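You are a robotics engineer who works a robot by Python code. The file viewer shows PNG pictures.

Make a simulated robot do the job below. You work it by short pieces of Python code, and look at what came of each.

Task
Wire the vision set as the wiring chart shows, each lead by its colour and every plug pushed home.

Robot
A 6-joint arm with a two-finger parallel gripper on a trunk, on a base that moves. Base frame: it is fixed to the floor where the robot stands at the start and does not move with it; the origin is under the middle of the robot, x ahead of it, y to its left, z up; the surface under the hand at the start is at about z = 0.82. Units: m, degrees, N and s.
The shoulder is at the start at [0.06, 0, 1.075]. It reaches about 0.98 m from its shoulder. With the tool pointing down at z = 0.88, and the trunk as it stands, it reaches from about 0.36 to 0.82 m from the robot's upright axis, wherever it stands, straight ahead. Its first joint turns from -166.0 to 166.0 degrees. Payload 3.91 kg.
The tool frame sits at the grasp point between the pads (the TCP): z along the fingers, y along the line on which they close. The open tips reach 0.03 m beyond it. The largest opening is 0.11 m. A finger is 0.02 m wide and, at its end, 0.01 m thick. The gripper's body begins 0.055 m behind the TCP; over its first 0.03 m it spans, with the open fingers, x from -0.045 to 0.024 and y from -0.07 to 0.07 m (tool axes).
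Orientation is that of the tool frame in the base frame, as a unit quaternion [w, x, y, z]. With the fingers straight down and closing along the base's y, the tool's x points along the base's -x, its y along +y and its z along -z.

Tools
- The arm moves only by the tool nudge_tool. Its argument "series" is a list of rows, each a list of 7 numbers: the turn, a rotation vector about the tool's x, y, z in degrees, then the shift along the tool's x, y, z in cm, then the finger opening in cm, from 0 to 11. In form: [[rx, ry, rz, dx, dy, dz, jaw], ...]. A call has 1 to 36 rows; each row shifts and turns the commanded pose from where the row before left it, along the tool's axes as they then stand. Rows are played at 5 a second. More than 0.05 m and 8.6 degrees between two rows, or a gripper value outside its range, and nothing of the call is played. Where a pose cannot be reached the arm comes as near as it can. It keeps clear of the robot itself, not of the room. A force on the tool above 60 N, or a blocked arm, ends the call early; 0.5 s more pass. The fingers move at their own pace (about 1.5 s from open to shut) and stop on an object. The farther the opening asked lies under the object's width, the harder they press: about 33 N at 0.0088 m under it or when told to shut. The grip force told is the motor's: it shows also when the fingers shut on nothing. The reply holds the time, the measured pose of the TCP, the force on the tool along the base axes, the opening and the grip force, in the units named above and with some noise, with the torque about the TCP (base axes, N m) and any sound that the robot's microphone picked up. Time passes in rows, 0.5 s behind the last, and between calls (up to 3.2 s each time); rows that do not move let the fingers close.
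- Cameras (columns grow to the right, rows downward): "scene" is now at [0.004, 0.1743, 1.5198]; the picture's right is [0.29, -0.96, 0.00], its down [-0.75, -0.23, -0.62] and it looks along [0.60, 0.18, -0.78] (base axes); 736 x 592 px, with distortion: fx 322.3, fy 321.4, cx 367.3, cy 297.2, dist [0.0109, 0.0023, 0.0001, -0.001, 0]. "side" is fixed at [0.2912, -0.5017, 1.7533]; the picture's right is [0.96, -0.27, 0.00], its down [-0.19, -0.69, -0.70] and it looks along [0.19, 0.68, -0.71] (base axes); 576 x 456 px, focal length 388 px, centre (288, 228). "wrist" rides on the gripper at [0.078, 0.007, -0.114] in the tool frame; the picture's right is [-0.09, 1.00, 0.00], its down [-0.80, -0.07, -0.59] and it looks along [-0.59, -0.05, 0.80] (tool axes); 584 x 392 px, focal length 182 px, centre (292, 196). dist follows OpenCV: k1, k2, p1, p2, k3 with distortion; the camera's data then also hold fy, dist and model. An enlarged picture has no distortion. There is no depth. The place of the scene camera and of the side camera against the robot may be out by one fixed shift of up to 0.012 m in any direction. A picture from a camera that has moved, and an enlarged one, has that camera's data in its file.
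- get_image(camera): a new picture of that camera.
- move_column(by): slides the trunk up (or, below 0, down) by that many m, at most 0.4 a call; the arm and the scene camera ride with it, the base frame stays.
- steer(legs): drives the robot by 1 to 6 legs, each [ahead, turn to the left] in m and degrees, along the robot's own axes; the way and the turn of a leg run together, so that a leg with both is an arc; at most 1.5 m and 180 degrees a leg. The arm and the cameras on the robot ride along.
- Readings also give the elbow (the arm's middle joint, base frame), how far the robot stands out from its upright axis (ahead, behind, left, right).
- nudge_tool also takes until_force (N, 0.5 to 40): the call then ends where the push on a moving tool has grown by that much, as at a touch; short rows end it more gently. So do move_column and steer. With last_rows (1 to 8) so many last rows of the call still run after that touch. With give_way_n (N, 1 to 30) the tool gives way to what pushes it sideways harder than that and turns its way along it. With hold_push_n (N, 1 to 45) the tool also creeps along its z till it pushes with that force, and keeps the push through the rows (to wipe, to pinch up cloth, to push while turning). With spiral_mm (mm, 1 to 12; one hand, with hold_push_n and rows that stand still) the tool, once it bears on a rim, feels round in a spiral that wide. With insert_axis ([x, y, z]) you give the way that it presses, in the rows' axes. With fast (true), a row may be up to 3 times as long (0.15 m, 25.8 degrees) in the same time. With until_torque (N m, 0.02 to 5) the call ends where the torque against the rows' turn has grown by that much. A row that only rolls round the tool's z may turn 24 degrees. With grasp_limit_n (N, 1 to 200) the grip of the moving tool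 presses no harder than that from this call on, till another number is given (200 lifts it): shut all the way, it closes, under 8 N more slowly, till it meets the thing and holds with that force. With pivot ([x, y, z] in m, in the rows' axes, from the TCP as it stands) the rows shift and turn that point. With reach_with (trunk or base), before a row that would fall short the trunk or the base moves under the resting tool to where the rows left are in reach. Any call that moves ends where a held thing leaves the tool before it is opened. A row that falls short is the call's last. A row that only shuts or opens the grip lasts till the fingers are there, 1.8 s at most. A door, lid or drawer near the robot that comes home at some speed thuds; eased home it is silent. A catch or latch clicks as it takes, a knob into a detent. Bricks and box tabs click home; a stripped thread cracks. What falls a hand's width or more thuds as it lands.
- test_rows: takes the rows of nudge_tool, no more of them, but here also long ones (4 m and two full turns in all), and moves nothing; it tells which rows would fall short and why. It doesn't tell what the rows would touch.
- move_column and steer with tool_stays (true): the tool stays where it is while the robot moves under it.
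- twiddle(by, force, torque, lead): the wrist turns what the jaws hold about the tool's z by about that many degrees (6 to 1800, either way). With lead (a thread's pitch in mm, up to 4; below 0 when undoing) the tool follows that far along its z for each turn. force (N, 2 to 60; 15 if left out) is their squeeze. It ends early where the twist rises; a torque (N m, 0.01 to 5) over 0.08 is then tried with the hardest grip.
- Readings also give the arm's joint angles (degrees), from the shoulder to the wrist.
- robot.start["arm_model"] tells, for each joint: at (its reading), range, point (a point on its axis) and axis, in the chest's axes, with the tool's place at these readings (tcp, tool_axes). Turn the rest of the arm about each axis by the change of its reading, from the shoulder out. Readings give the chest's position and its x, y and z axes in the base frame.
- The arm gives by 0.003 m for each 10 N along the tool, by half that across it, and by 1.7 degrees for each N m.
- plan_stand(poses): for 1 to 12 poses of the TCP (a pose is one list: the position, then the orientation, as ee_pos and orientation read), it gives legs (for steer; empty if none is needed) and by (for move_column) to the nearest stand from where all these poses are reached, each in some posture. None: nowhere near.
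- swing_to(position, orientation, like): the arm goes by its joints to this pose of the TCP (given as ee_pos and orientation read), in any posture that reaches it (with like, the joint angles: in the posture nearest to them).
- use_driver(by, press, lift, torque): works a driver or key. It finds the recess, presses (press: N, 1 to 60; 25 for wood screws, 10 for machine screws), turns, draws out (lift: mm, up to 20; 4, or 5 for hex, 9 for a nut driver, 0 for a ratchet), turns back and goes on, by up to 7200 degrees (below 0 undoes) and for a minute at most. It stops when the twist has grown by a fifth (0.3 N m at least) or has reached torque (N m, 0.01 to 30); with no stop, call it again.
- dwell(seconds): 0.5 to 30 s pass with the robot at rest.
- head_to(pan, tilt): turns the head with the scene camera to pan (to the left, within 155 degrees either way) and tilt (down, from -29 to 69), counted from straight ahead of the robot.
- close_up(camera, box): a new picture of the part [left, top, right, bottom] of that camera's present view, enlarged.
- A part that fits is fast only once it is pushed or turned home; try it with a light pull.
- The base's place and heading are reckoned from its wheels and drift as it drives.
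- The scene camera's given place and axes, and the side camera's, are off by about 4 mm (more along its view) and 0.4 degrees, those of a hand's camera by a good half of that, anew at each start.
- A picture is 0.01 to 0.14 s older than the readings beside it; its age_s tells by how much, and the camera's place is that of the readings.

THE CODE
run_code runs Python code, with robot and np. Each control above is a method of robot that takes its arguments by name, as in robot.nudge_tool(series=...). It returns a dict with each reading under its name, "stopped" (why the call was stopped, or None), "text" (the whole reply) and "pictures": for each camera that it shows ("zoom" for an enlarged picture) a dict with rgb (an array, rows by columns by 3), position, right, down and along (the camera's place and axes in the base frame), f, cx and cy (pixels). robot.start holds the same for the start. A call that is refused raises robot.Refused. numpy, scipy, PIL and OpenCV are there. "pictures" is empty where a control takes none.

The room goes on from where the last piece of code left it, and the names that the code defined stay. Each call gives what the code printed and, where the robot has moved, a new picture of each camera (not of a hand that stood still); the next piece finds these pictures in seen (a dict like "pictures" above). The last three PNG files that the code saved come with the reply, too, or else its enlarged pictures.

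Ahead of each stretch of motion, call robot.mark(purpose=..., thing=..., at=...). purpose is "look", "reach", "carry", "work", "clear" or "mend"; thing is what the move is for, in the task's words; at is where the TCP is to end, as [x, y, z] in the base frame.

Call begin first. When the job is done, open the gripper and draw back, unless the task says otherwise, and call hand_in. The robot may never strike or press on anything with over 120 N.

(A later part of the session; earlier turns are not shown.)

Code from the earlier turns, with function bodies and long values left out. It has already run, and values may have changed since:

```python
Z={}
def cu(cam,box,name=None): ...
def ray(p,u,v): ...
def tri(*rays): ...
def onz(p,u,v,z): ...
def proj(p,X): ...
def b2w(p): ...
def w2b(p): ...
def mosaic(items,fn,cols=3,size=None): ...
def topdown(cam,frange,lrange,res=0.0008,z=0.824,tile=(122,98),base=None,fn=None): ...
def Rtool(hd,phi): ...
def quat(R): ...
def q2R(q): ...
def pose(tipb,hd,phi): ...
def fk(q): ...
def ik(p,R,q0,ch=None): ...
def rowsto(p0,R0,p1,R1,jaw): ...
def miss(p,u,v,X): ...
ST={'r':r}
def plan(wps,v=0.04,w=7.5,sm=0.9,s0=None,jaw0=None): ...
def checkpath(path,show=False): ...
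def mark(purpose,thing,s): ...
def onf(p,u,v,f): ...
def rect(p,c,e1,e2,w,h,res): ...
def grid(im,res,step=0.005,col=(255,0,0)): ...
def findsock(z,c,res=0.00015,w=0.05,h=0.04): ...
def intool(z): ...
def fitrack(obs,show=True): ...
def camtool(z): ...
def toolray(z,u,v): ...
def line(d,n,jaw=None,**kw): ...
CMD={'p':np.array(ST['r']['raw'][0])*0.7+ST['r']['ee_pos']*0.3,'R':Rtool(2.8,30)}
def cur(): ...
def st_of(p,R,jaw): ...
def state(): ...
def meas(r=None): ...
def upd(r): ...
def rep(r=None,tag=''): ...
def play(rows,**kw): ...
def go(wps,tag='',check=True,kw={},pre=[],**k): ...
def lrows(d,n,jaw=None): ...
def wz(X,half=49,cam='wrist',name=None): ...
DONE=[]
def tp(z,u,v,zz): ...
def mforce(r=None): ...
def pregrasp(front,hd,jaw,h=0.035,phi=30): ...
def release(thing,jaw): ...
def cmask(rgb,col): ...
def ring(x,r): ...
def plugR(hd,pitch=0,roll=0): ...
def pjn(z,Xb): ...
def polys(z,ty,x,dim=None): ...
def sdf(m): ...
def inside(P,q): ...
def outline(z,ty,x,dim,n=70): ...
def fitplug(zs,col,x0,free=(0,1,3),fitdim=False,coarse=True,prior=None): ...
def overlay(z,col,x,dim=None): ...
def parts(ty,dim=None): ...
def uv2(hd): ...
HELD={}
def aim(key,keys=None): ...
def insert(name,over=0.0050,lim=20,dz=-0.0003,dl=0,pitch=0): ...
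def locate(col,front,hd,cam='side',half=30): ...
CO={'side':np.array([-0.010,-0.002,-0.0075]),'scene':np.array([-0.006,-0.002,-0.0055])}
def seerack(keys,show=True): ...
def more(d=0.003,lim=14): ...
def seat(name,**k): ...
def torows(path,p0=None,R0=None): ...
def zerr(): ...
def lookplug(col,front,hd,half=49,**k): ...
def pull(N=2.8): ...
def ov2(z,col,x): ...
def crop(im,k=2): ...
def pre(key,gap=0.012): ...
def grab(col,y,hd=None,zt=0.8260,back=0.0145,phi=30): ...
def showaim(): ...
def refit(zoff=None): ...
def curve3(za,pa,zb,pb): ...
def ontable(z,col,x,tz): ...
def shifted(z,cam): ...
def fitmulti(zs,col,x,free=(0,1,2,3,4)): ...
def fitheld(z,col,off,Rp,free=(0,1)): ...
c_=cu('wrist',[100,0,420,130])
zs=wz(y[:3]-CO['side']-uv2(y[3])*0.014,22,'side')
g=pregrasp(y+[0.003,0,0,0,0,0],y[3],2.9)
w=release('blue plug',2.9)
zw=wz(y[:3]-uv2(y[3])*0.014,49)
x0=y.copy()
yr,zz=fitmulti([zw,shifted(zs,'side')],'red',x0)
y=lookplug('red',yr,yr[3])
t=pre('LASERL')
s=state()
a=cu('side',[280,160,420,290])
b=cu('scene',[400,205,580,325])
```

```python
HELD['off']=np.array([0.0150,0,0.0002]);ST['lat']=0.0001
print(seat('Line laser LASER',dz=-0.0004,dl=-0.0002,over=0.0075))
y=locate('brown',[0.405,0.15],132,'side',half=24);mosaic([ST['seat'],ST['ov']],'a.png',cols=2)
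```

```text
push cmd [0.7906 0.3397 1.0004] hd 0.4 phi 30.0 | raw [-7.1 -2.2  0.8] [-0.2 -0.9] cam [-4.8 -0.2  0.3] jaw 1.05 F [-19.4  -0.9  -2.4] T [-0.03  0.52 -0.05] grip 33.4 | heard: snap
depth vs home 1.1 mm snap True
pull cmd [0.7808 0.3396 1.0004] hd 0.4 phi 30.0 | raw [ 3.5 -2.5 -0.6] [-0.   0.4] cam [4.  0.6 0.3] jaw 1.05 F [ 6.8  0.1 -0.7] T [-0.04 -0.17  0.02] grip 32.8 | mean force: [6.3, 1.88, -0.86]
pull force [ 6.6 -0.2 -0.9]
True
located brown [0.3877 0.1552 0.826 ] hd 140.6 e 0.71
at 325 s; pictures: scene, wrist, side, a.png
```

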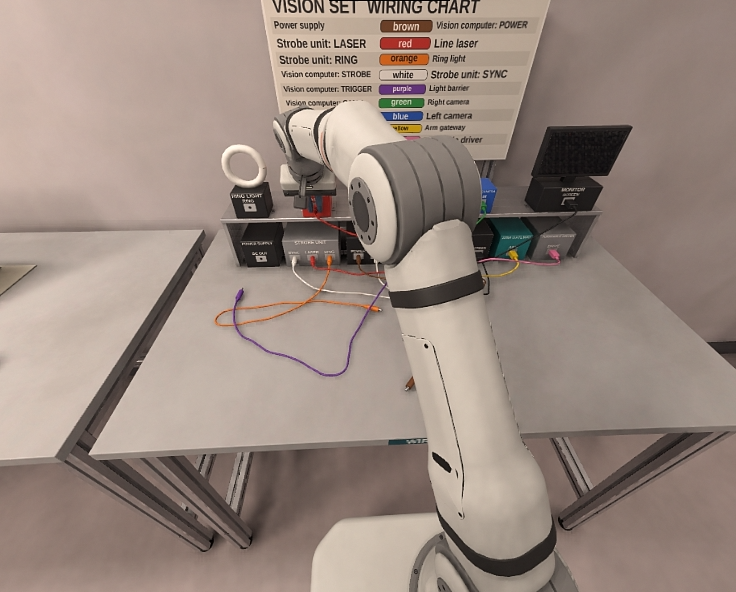

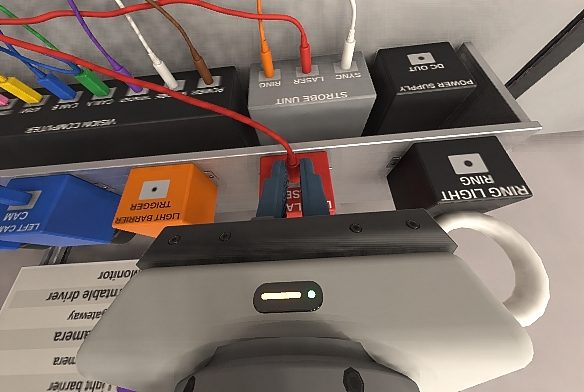

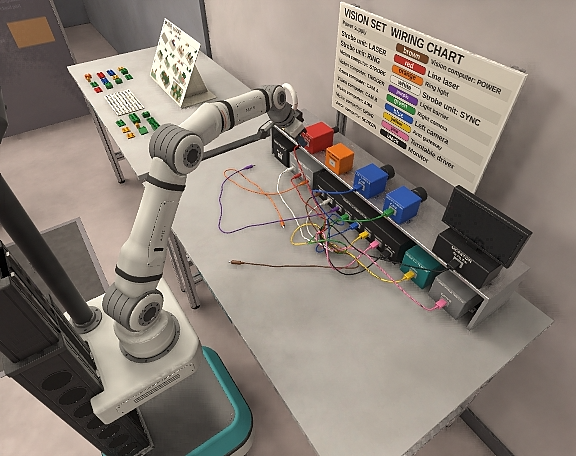

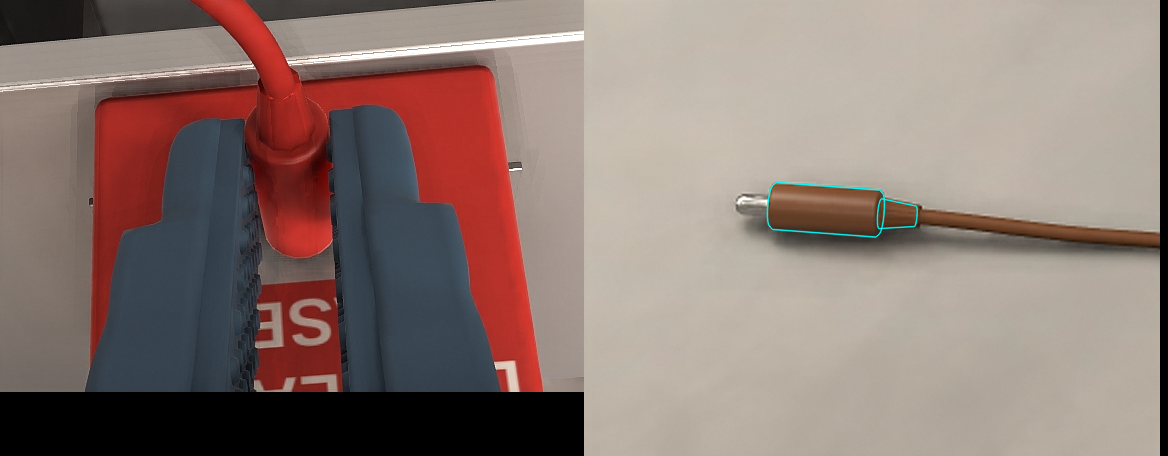

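```python
g=pregrasp(y+[0.004,0,0,0,0,0],y[3],2.8)
w=release('red plug',2.8);mark('reach','brown plug',g)
go([w,(0.63,0.31,1.035,40,30,2.8,0.035),(0.44,0.17,0.935,126,30,2.8),g+[0.02]],'pre',w=7.5)
y=lookplug('brown',y,y[3]);mosaic([ov2(ST['z'],'brown',y)],'a.png',cols=2);print(ST['r']['joint angles'])
```

```text
rows 26 ikerr 0.0 maxstep 12 min|q6| 45 max [ 23.  32.   0. 125.  33.  77. 155.]
pre cmd [0.401  0.1476 0.861 ] hd 140.6 phi 30.0 | raw [ 0.8  0.4 -0.5] [-0. -0.] cam [ 0.4 -0.2  0.6] jaw 2.83 F [-0.1 -0.2 -0.8] T [-0.01 -0.01 -0.01] grip 0.0 | 
plug brown [0.3922 0.1507 0.826 ] hd 141.5 e 0.91
[4.6, 10.6, 0.0, 125.0, 17.7, 70.6, -154.5]
at 332 s; pictures: scene, wrist, side, a.png
```

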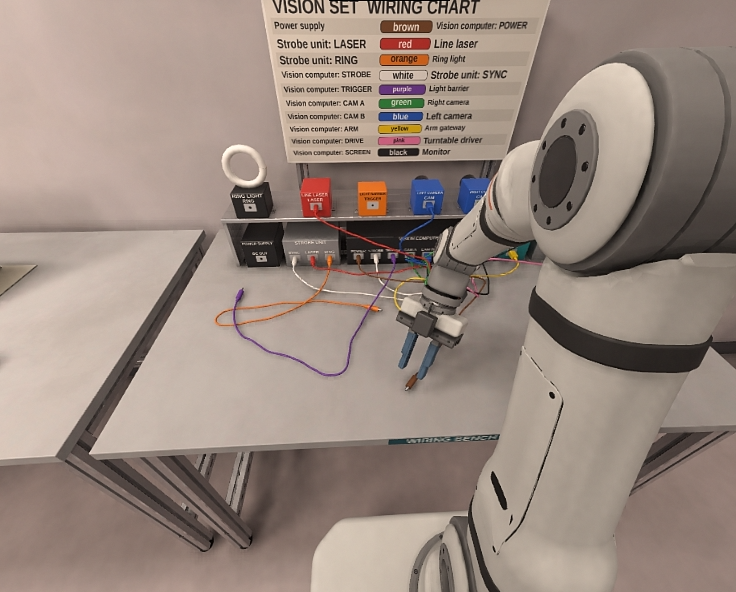

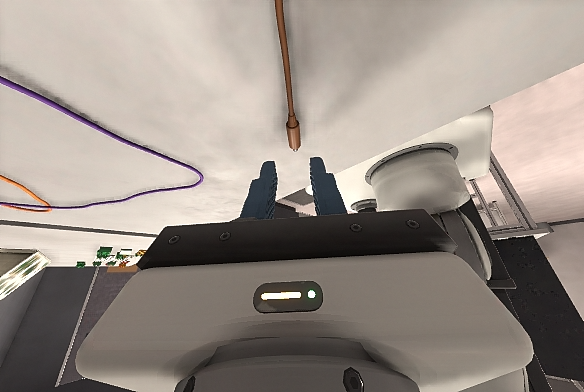

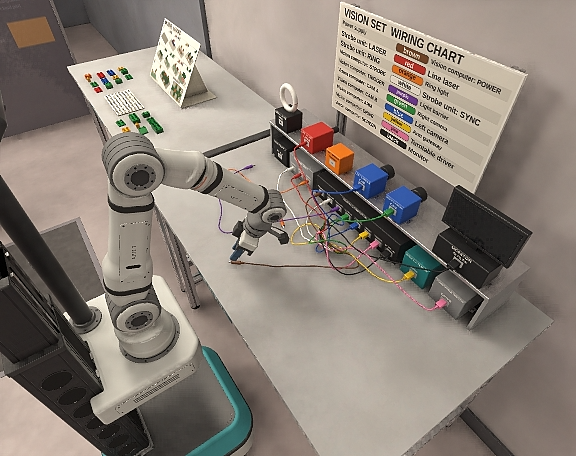

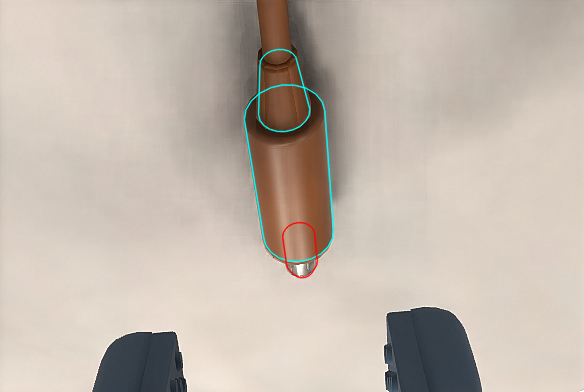

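```python
grab('brown',y,back=0.0150)
t=pre('PSU');s=state();mark('carry','brown plug to Power supply',t)
go([(s[0]+0.004,s[1]+0.004,0.875,s[3]-3,30,0,0.02),(0.49,0.27,0.915,105,30,0),(0.63,0.39,0.905,65,30,0,0.028)],'carry1',v=0.032,w=7.5)
f=w2b(ST['r']['wrist_force'])
if np.linalg.norm(f)<4:
    r=go([(0.705,0.475,0.885,25,30,0),(t[0]-0.015,t[1]-0.002,t[2]+0.008,4,30,0),t+[0.01]],'carry2',v=0.018,w=7.5,kw=dict(until_force=5))
    if not r['stopped']: aim('PSU');showaim()
a=cu('side',[270,150,420,290]);b=cu('scene',[400,205,580,325]);mosaic([a['rgb'],b['rgb']],'b.png',cols=2)
```

```text
down cmd [0.4039 0.1413 0.826 ] hd 141.5 phi 30.0 | raw [0.2 0.2 0.4] [0. 0.] cam [ 0.1  0.1 -0.4] jaw 2.83 F [ 0.8 -0.4 -1. ] T [ 0.02 -0.01 -0.04] grip 0.1 | 
grip cmd [0.4039 0.1413 0.826 ] hd 141.5 phi 30.0 | raw [0.3 0.2 0.3] [0. 0.] cam [ 0.2  0.  -0.5] jaw 1.07 F [-0.9  0.2 -0.7] T [-0.01 -0.01  0.02] grip 32.8 | mean force: [0.27, 0.02, -0.05]
held [16.1  0.1 -0. ] e 1.22 free z [16.5  0.1 -0.3] e 1.37
rows 17 ikerr 0.0 maxstep 8 min|q6| 40 max [ 20.  22.   0. 126.  37.  72. 157.]
carry1 cmd [0.63  0.39  0.905] hd 65.0 phi 30.0 | raw [ 1.9 -0.2  2.7] [-0.2  0.1] cam [1.1 1.4 2.3] jaw 1.07 F [-0.5  0.6  0.9] T [-0.03 -0.02 -0.01] grip 32.6 | 
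rows 14 ikerr 0.0 maxstep 13 min|q6| 30 max [ 36.  47.   0. 100.  32.  45.  65.]
carry2 cmd [0.7577 0.5048 0.851 ] hd -0.0 phi 30.0 | raw [ 0.  -2.9 -1.4] [-0.1 -0.2] cam [ 0.7 -1.3  0.2] jaw 1.07 F [ 0.6 -0.  -0.7] T [-0.03 -0.01  0.03] grip 32.9 | 
seen ['PSU']
socket PSU [0.7958 0.5055 0.8516] shift [0.  0.7 0.6] yaw -0.00 roll 0.00 res 0.1
plug slip [ 1.2 -0.1  0. ] pitch 2.6 e 1.86
at 347 s; pictures: scene, wrist, side, a.png, b.png
```

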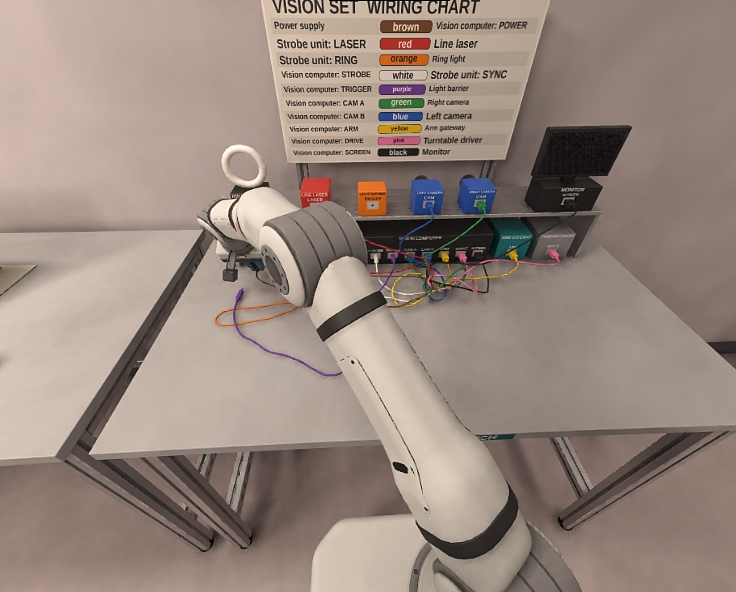

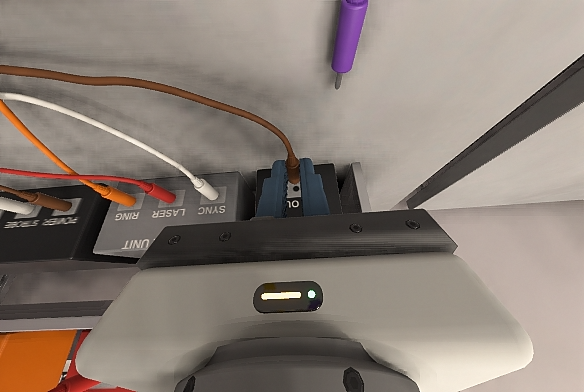

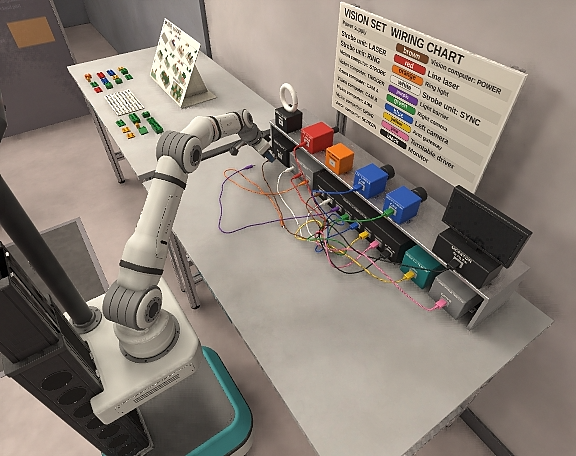

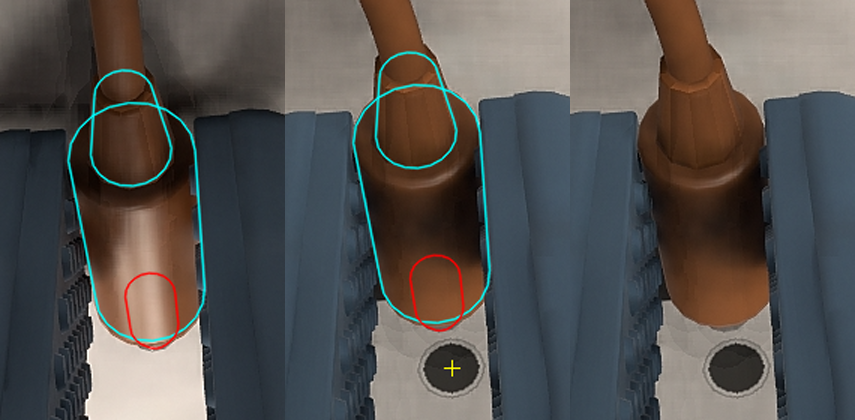

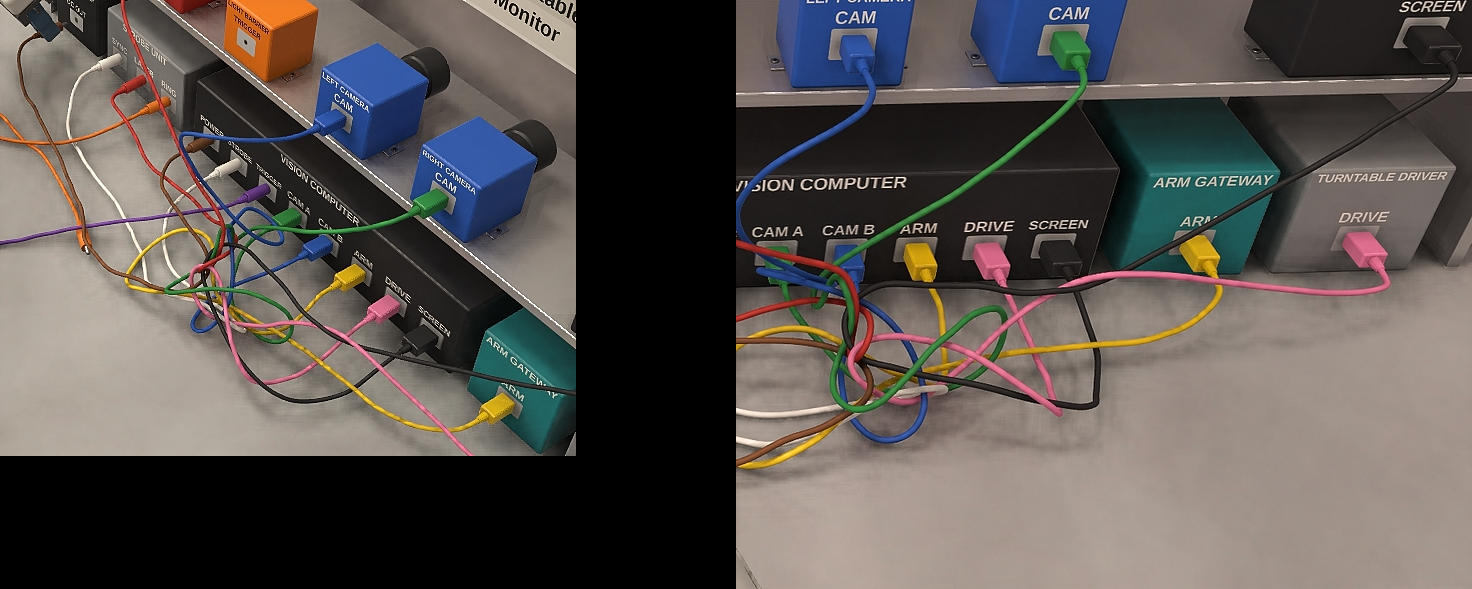

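```python
HELD['off']=np.array([0.0160,0,0.0]);ST['lat']=0.0
def pull(N=2.8,c=0.00041):
    s=state();f=-w2b(ST['r']['wrist_force'])[0];d=(f+N)*c;a=uv2(s[3])
    mark('work',f'light pull on the {HELD["col"]} plug',[*(s[:3]-a*d),s[3],s[4]])
    play(lrows(-a*d,3)+lrows((0,0,0),2));rep(tag='pull');f=mforce();print('pull force',np.round(f,1))
    for i in range(2):
        if f[0]<1.5:
            play(lrows(-a*0.001,1)+lrows((0,0,0),2));f=mforce();print('pull force',np.round(f,1))
    z=wz(state()[:3]+[0.006,0,0]);ST['seat']=z['rgb']
    if f[0]>1.5: DONE.append(ST['key'])
    return f[0]>1.5
print(seat('Power supply DC OUT',dz=-0.0004,dl=-0.0002,over=0.0075))
td=topdown('side',(0.38,0.84),(0.0,0.66),res=0.0007,z=0.83,tile=(96,76));mosaic([td],'td.png')
a=cu('side',[262,200,312,240]);mosaic([a['rgb'],ST['seat']],'a.png',cols=2)
```

```text
push cmd [0.7823 0.5053 0.8512] hd -0.0 phi 30.0 | raw [-0.4 -2.2 -0.5] [-0.5 -0.5] cam [ 0.2 -0.4  0.2] jaw 1.07 F [-4.1 -3.5  0. ] T [-0.14  0.07 -0.12] grip 33.3 | heard: snap stopped in row 16: the force on the tool changed by as much as was asked
depth vs home 2.2 mm snap True
pull cmd [0.7794 0.5053 0.8512] hd -0.0 phi 30.0 | raw [ 2.4 -2.3 -0.7] [-0.3  0.1] cam [ 3.3 -1.1  0.6] jaw 1.07 F [ 2.5  0.2 -1.4] T [ 0.02 -0.02  0.01] grip 33.3 | mean force: [1.61, -0.02, -1.56]
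pull force [ 1.5 -0.5 -1.6]
True
at 352 s; pictures: scene, wrist, side, td.png, a.png
```

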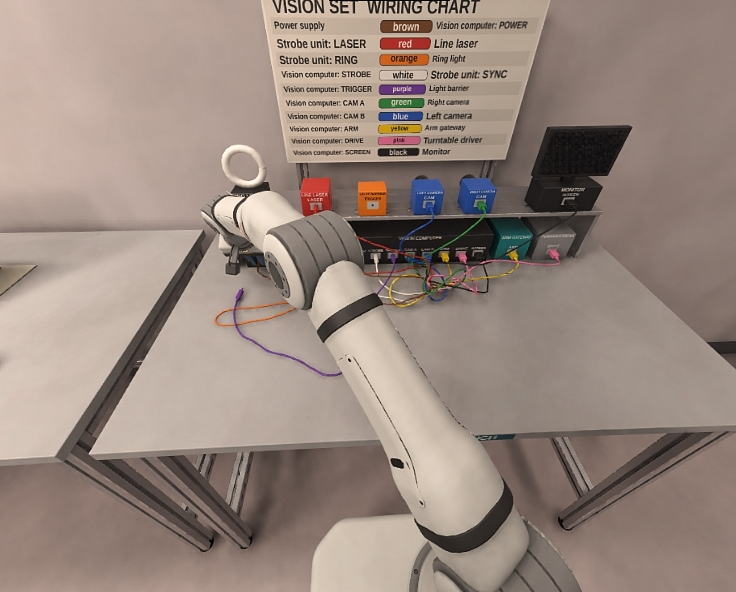

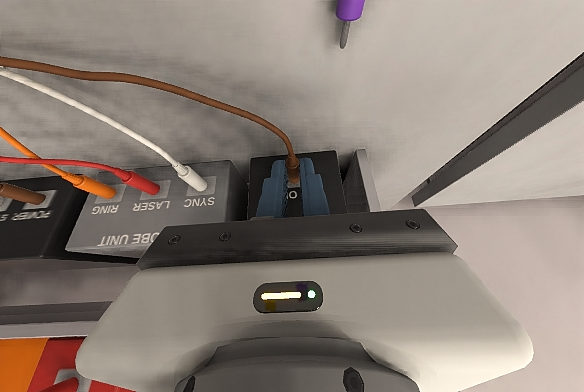

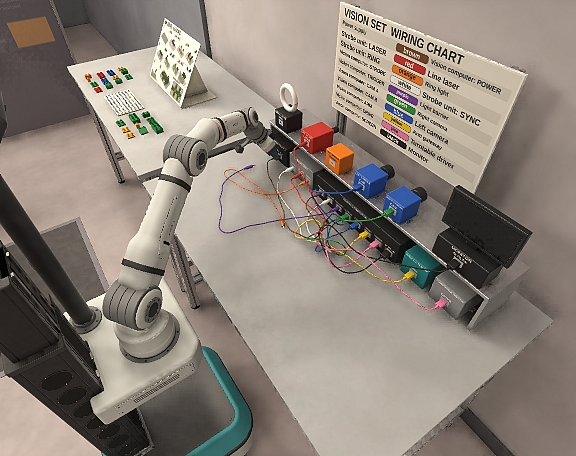

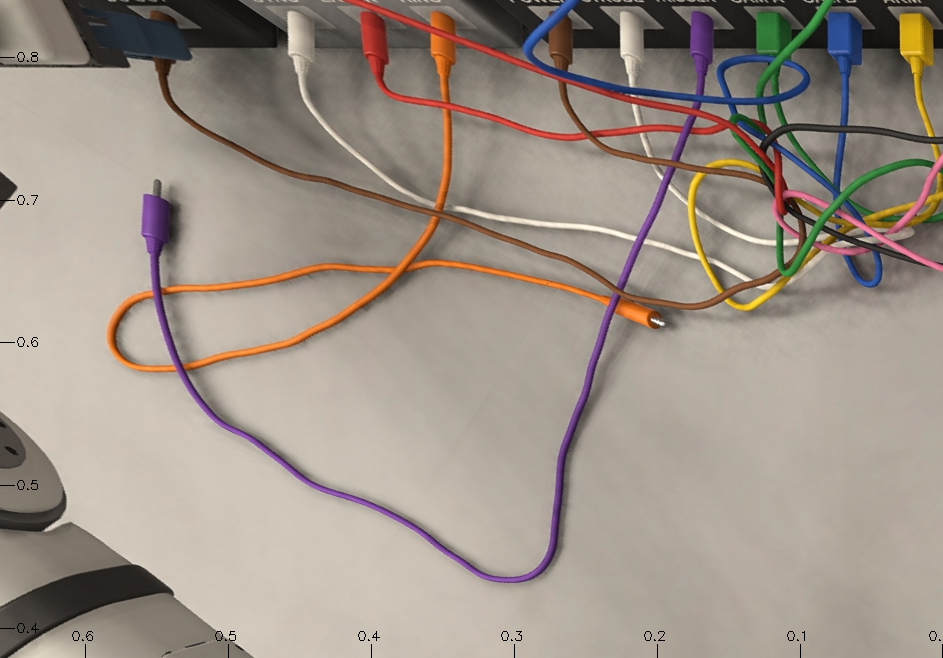

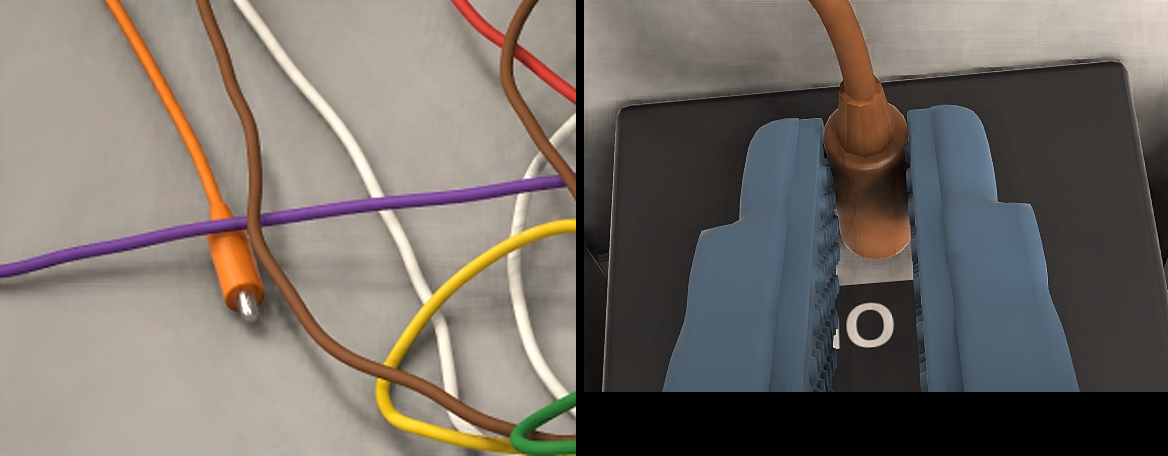

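```python
play(lrows(-uv2(0)*0.0008,1)+lrows((0,0,0),2));f=mforce();print('pull',f)
y=locate('orange',[0.615,0.2],-113,'side',half=24);zs=wz(y[:3]-CO['side']-uv2(y[3])*0.014,22,'side');Z['os']=zs
if f[0]>2:
    g=pregrasp(y+[0.004,0,0,0,0,0],y[3],2.4,h=0.05)
    w=release('brown plug',2.4);mark('reach','orange plug',g)
    go([w,(0.68,0.46,0.925,-25,30,2.4,0.03),(0.60,0.27,0.925,-98,30,2.4),g+[0.02]],'pre',w=7.5)
    zw=wz(y[:3]-uv2(y[3])*0.014,65);y=lookplug('orange',y,y[3]);mosaic([ov2(zw,'orange',y),zs['rgb']],'a.png',cols=2);print(ST['r']['joint angles'])
```

```text
pull [ 4.9067 -0.5601 -3.55  ]
located orange [0.6043 0.1963 0.826 ] hd -111.5 e 0.24
rows 22 ikerr 0.0 maxstep 9 min|q6| 48 max [ 40.  50.   0.  85.  32.  85. 139.]
pre cmd [0.6128 0.2075 0.876 ] hd -111.5 phi 30.0 | raw [ 0.  -1.7  1.5] [-0.2 -0.3] cam [ 1.9 -2.2  1.3] jaw 2.46 F [-0.7  0.   0.5] T [ 0.04 -0.01  0.04] grip 0.1 | 
plug orange [0.6076 0.1958 0.8245] hd -111.2 e 0.93
[-20.4, 33.9, 0.0, 85.1, -21.8, 82.5, 139.6]
at 359 s; pictures: scene, wrist, side, a.png
```

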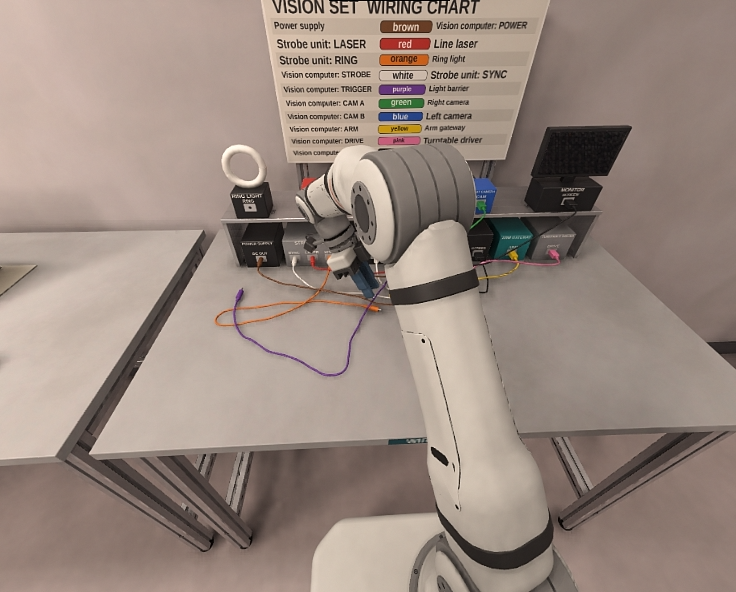

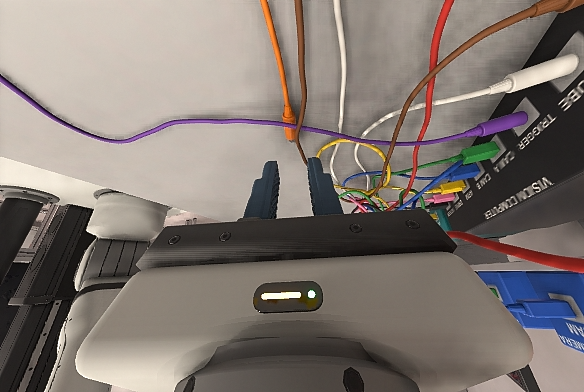

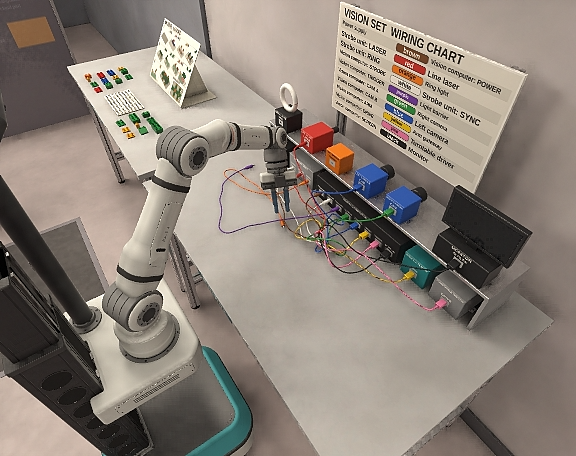

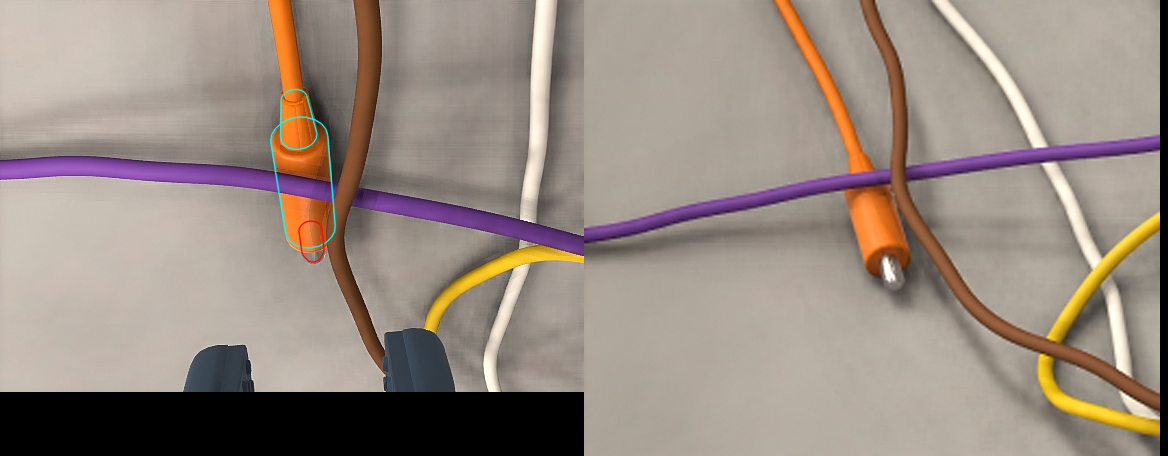

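```python
zs2=shifted(Z['os'],'side');y1,_,e=fitplug([zs2],'orange',y,free=(0,1),coarse=True);zs2['position']=zs2['position']+b2w(y[:3]-y1[:3]);print((y1-y)[:3],e)
Rp=plugR(y[3])
def cv3(za,pa,zb,pb):
    pb=np.array(pb,float);t=np.linspace(0,len(pb)-1,300);q=np.c_[np.interp(t,range(len(pb)),pb[:,0]),np.interp(t,range(len(pb)),pb[:,1])];rb=[ray(zb,*u) for u in q]
    for uv in pa:
        c_=[tri(ray(za,*uv),r_) for r_ in rb];i=np.argmin([x[1][0] for x in c_]);print(np.round(Rp.T@(w2b(c_[i][0])-y[:3])*1e3,1),round(c_[i][1][0],4))
print('cross',np.round(Rp.T@(w2b(tri(ray(zw,349,195),ray(zs2,899-584,175))[0])-y[:3])*1e3,1))
m=cmask(zw['rgb'],'purple')
for u in (120,180,240,300,400,460):
    w_=m[:,u].sum();v=(m[:,u]*np.arange(392)).sum()/w_;o,d=ray(zw,u,v);dist=0.00426*zw['f']/w_;print('purple',round(w_,1),np.round(Rp.T@(w2b(o+d*dist/(d@zw['along']))-y[:3])*1e3,1))
print('brown');cv3(zw,[(369,30),(367,90),(358,150),(349,195),(339,240),(343,275),(360,318),(378,358)],zs2,[(283,0),(305,45),(316,100),(315,175),(323,205),(350,250),(385,302),(420,328),(470,346),(540,380)])
```

```text
[-0.0039  0.0024  0.    ] 0.2939564138650894
cross [-20.7   8.5  10. ]
purple 19.4 [-21.2 -40.1  -3.3]
purple 19.9 [-23.5 -26.1   2.2]
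purple 20.0 [-22.5 -13.3   4. ]
purple 18.0 [-5.9 -1.6 -8. ]
purple 19.9 [-16.4  20.3  10.2]
purple 19.6 [-12.6  33.3  11.3]
brown
[-54.8  14.7   6.4] 0.0
[-22.9  15.3 -17.2] 0.0
[-50.1  11.1  29. ] 0.0
[-28.7   9.4  18. ] 0.0
[-9.3  6.7 11.9] 0.0
[-0.3  7.  14.4] 0.0
[16.9 10.4 14.3] 0.0
[34.5 14.7 15. ] 0.0
at 359 s; pictures: none, as the robot has not moved
```

```python
hd=y[3];zt=0.8264-zerr()
def P(x,yy,z): c=y[:3]+Rp@np.array([x,yy,0]);return [c[0],c[1],zt+z,hd,30,2.4]
g=P(-0.0145,0,0);mark('reach','orange plug',g)
r=go([P(0.026,-0.0175,0.03)+[0.014],P(0.027,-0.0175,0.002)+[0.009],P(0.027,0.001,0.0005)+[0.007],g+[0.008]],'down',v=0.01,sm=0.55,kw=dict(until_force=6))
y2=lookplug('orange',y,y[3],half=65);mosaic([ov2(ST['z'],'orange',y2),wz(y[:3]-CO['side'],24,'side')['rgb']],'a.png',cols=2);print(Rp.T@(y2[:3]-state()[:3]))
```

```text
rows 16 ikerr 0.0 maxstep 3 min|q6| 73 max [ 21.  38.   0.  97.  24.  82. 142.]
down cmd [0.6024 0.1805 0.8253] hd -111.2 phi 30.0 | raw [ 0.9 -0.2 -0.2] [-0.3 -0.1] cam [ 2.  -0.7  0.2] jaw 2.46 F [0.8 0.5 0.8] T [0.03 0.01 0.01] grip 0.1 | stopped in row 13: the force on the tool changed by as much as was asked
plug orange [0.6068 0.1941 0.8261] hd -111.3 e 0.43
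[-0.0143 -0.0008  0.0007]
at 364 s; pictures: scene, wrist, side, a.png
```

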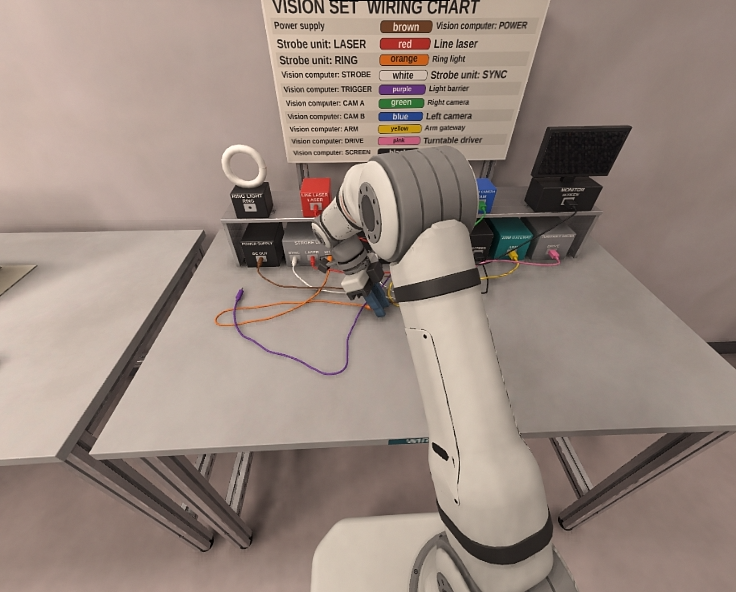

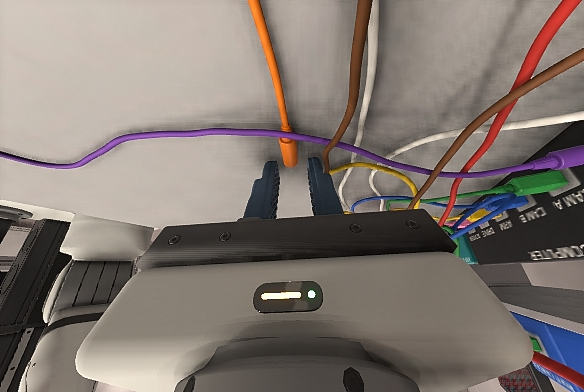

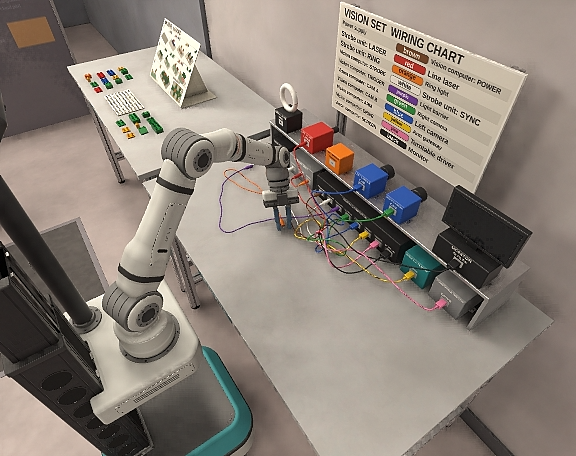

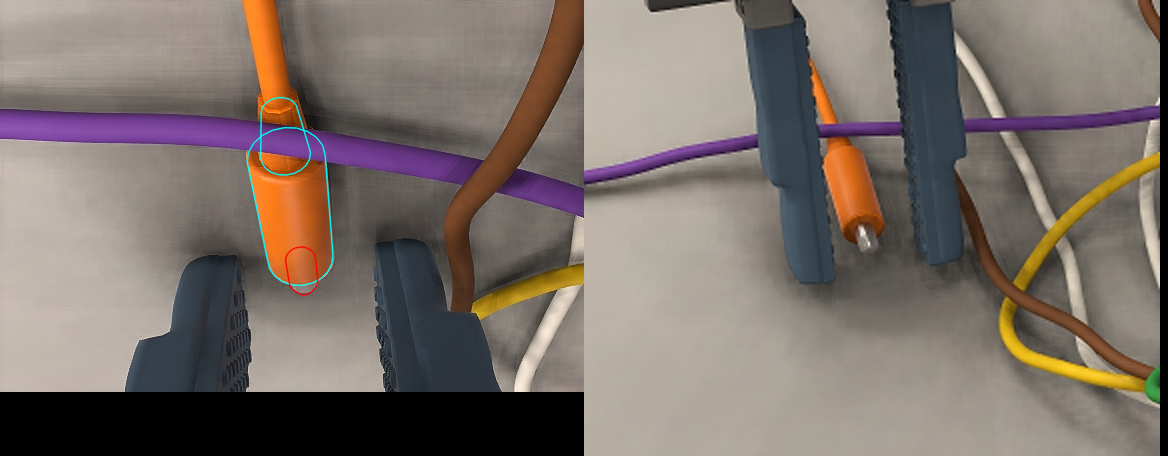

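```python
import inspect
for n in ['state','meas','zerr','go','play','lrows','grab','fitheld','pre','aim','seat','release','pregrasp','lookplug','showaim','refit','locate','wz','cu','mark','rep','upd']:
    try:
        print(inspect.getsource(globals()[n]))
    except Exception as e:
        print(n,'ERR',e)
print(state(), HELD, CMD, ST)
```

```text
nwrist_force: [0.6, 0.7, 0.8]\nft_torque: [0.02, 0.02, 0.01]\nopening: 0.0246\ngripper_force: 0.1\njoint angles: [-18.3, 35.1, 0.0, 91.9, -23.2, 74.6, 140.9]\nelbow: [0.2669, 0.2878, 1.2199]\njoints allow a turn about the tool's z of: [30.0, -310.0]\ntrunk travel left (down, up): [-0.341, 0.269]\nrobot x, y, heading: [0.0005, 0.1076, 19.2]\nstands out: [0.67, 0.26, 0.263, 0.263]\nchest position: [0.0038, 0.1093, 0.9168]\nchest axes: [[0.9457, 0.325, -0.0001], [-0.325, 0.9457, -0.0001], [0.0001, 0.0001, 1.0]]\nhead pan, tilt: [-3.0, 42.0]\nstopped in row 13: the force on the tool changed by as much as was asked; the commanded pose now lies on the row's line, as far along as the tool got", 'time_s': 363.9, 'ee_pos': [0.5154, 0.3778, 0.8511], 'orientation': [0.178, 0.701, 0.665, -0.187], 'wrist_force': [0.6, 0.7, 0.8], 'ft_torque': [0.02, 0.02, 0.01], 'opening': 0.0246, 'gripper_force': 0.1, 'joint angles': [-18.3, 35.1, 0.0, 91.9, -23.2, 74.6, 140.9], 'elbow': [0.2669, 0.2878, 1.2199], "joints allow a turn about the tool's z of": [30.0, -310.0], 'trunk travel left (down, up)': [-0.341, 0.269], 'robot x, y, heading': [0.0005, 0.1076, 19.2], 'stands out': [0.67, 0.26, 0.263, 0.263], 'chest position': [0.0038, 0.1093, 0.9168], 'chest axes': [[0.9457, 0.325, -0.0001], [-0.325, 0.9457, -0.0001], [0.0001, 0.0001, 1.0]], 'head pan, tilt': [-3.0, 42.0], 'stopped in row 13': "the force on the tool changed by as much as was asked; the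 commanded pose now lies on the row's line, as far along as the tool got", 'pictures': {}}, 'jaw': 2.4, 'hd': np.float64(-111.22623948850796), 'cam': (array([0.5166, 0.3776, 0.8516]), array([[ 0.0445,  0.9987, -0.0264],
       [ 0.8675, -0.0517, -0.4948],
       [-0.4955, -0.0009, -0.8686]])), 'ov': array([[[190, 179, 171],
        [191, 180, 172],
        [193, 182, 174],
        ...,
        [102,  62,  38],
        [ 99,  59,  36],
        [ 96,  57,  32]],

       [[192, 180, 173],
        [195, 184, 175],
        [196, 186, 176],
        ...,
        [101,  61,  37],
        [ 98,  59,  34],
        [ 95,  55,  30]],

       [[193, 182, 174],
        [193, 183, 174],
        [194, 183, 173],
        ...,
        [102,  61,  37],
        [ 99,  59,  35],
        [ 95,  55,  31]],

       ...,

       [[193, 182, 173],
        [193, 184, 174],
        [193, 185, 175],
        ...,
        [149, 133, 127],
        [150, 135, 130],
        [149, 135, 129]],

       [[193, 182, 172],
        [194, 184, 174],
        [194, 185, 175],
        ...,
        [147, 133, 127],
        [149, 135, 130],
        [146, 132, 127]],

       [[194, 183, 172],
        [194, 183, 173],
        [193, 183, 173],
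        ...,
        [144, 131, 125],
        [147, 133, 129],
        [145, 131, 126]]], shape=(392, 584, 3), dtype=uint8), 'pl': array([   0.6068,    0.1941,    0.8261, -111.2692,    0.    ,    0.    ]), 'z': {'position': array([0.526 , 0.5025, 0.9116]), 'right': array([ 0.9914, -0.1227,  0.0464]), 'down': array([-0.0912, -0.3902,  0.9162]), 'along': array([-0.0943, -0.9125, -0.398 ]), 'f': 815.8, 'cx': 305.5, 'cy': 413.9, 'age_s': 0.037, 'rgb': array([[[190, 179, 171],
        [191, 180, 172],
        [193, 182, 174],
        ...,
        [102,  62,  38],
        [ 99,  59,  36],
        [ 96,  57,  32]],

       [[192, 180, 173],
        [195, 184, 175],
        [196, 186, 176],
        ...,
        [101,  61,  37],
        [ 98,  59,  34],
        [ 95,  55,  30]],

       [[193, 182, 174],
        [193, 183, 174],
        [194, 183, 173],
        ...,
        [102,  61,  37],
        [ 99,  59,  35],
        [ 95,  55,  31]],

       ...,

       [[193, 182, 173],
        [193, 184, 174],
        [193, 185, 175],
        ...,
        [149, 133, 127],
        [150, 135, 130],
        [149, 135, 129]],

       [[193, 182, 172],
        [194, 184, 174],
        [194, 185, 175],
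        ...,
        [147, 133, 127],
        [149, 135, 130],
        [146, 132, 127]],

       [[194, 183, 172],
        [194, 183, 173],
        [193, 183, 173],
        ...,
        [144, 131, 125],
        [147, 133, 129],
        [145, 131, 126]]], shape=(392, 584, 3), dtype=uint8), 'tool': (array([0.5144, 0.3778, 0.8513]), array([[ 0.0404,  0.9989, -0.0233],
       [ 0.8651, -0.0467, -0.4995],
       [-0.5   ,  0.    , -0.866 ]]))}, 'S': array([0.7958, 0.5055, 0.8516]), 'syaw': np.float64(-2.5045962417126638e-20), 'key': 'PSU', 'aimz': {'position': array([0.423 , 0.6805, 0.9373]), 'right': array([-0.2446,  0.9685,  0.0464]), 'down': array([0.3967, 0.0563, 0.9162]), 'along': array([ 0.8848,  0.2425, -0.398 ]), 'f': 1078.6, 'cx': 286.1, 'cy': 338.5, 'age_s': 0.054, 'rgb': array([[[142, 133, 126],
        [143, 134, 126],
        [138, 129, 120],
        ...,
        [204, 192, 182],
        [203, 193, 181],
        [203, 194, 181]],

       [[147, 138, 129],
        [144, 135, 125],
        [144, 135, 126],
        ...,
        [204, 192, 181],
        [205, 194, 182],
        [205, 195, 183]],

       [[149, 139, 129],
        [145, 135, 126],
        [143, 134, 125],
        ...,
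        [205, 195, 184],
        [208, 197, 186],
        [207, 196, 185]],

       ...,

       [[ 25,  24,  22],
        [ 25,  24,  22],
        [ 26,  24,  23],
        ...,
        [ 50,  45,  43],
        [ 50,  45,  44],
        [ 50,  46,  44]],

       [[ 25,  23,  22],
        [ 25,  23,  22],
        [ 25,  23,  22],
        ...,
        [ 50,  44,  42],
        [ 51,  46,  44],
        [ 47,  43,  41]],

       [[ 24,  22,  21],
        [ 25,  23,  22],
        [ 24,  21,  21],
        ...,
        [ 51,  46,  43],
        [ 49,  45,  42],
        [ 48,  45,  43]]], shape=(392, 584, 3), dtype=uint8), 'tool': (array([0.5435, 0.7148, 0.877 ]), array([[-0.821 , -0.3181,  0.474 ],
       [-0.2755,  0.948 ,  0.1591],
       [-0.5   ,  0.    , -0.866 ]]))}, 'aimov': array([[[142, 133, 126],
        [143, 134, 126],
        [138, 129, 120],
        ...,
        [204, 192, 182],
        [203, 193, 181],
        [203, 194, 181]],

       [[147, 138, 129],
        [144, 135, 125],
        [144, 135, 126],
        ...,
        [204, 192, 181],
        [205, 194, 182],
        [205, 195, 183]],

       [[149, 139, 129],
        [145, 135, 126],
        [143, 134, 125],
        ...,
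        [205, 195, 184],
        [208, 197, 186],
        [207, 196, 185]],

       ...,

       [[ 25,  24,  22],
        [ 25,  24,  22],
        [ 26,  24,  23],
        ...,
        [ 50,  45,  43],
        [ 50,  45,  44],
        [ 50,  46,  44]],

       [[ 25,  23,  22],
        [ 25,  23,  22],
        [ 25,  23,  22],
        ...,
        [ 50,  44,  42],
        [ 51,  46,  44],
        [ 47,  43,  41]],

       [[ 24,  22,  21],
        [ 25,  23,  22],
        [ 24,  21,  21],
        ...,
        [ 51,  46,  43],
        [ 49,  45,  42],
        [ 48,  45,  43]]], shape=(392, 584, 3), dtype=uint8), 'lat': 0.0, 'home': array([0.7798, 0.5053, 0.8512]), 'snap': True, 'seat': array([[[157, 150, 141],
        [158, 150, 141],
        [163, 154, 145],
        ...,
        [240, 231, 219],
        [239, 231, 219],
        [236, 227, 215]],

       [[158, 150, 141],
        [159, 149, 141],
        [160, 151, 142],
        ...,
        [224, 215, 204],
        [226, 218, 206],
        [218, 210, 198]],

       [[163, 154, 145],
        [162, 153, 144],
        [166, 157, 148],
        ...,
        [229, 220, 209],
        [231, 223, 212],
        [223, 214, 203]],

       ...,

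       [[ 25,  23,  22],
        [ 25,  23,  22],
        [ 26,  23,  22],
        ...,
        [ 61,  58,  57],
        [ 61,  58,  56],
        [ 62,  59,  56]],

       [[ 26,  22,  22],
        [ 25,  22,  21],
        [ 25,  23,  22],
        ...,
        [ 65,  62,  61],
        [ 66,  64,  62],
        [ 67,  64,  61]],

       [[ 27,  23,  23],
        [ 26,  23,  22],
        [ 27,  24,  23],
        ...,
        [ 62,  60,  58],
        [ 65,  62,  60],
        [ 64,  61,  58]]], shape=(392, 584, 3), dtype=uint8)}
at 364 s; pictures: none, as the robot has not moved
```

```python
print(state())
```

```text
[   0.6024    0.1805    0.8253 -111.2262   30.        2.4   ]
at 364 s; pictures: none, as the robot has not moved
```

```python
from PIL import Image
pw=robot.get_image(camera='wrist')['pictures']['wrist']
ps=robot.get_image(camera='scene')['pictures']['scene']
pd=robot.get_image(camera='side')['pictures']['side']
Image.fromarray(pw['rgb']).resize((1168,784),Image.LANCZOS).save('w.png')
Image.fromarray(ps['rgb']).resize((1472,1184),Image.LANCZOS).save('s.png')
Image.fromarray(pd['rgb']).resize((1152,912),Image.LANCZOS).save('d.png')
```

```text
at 364 s; pictures: w.png, s.png, d.png
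```

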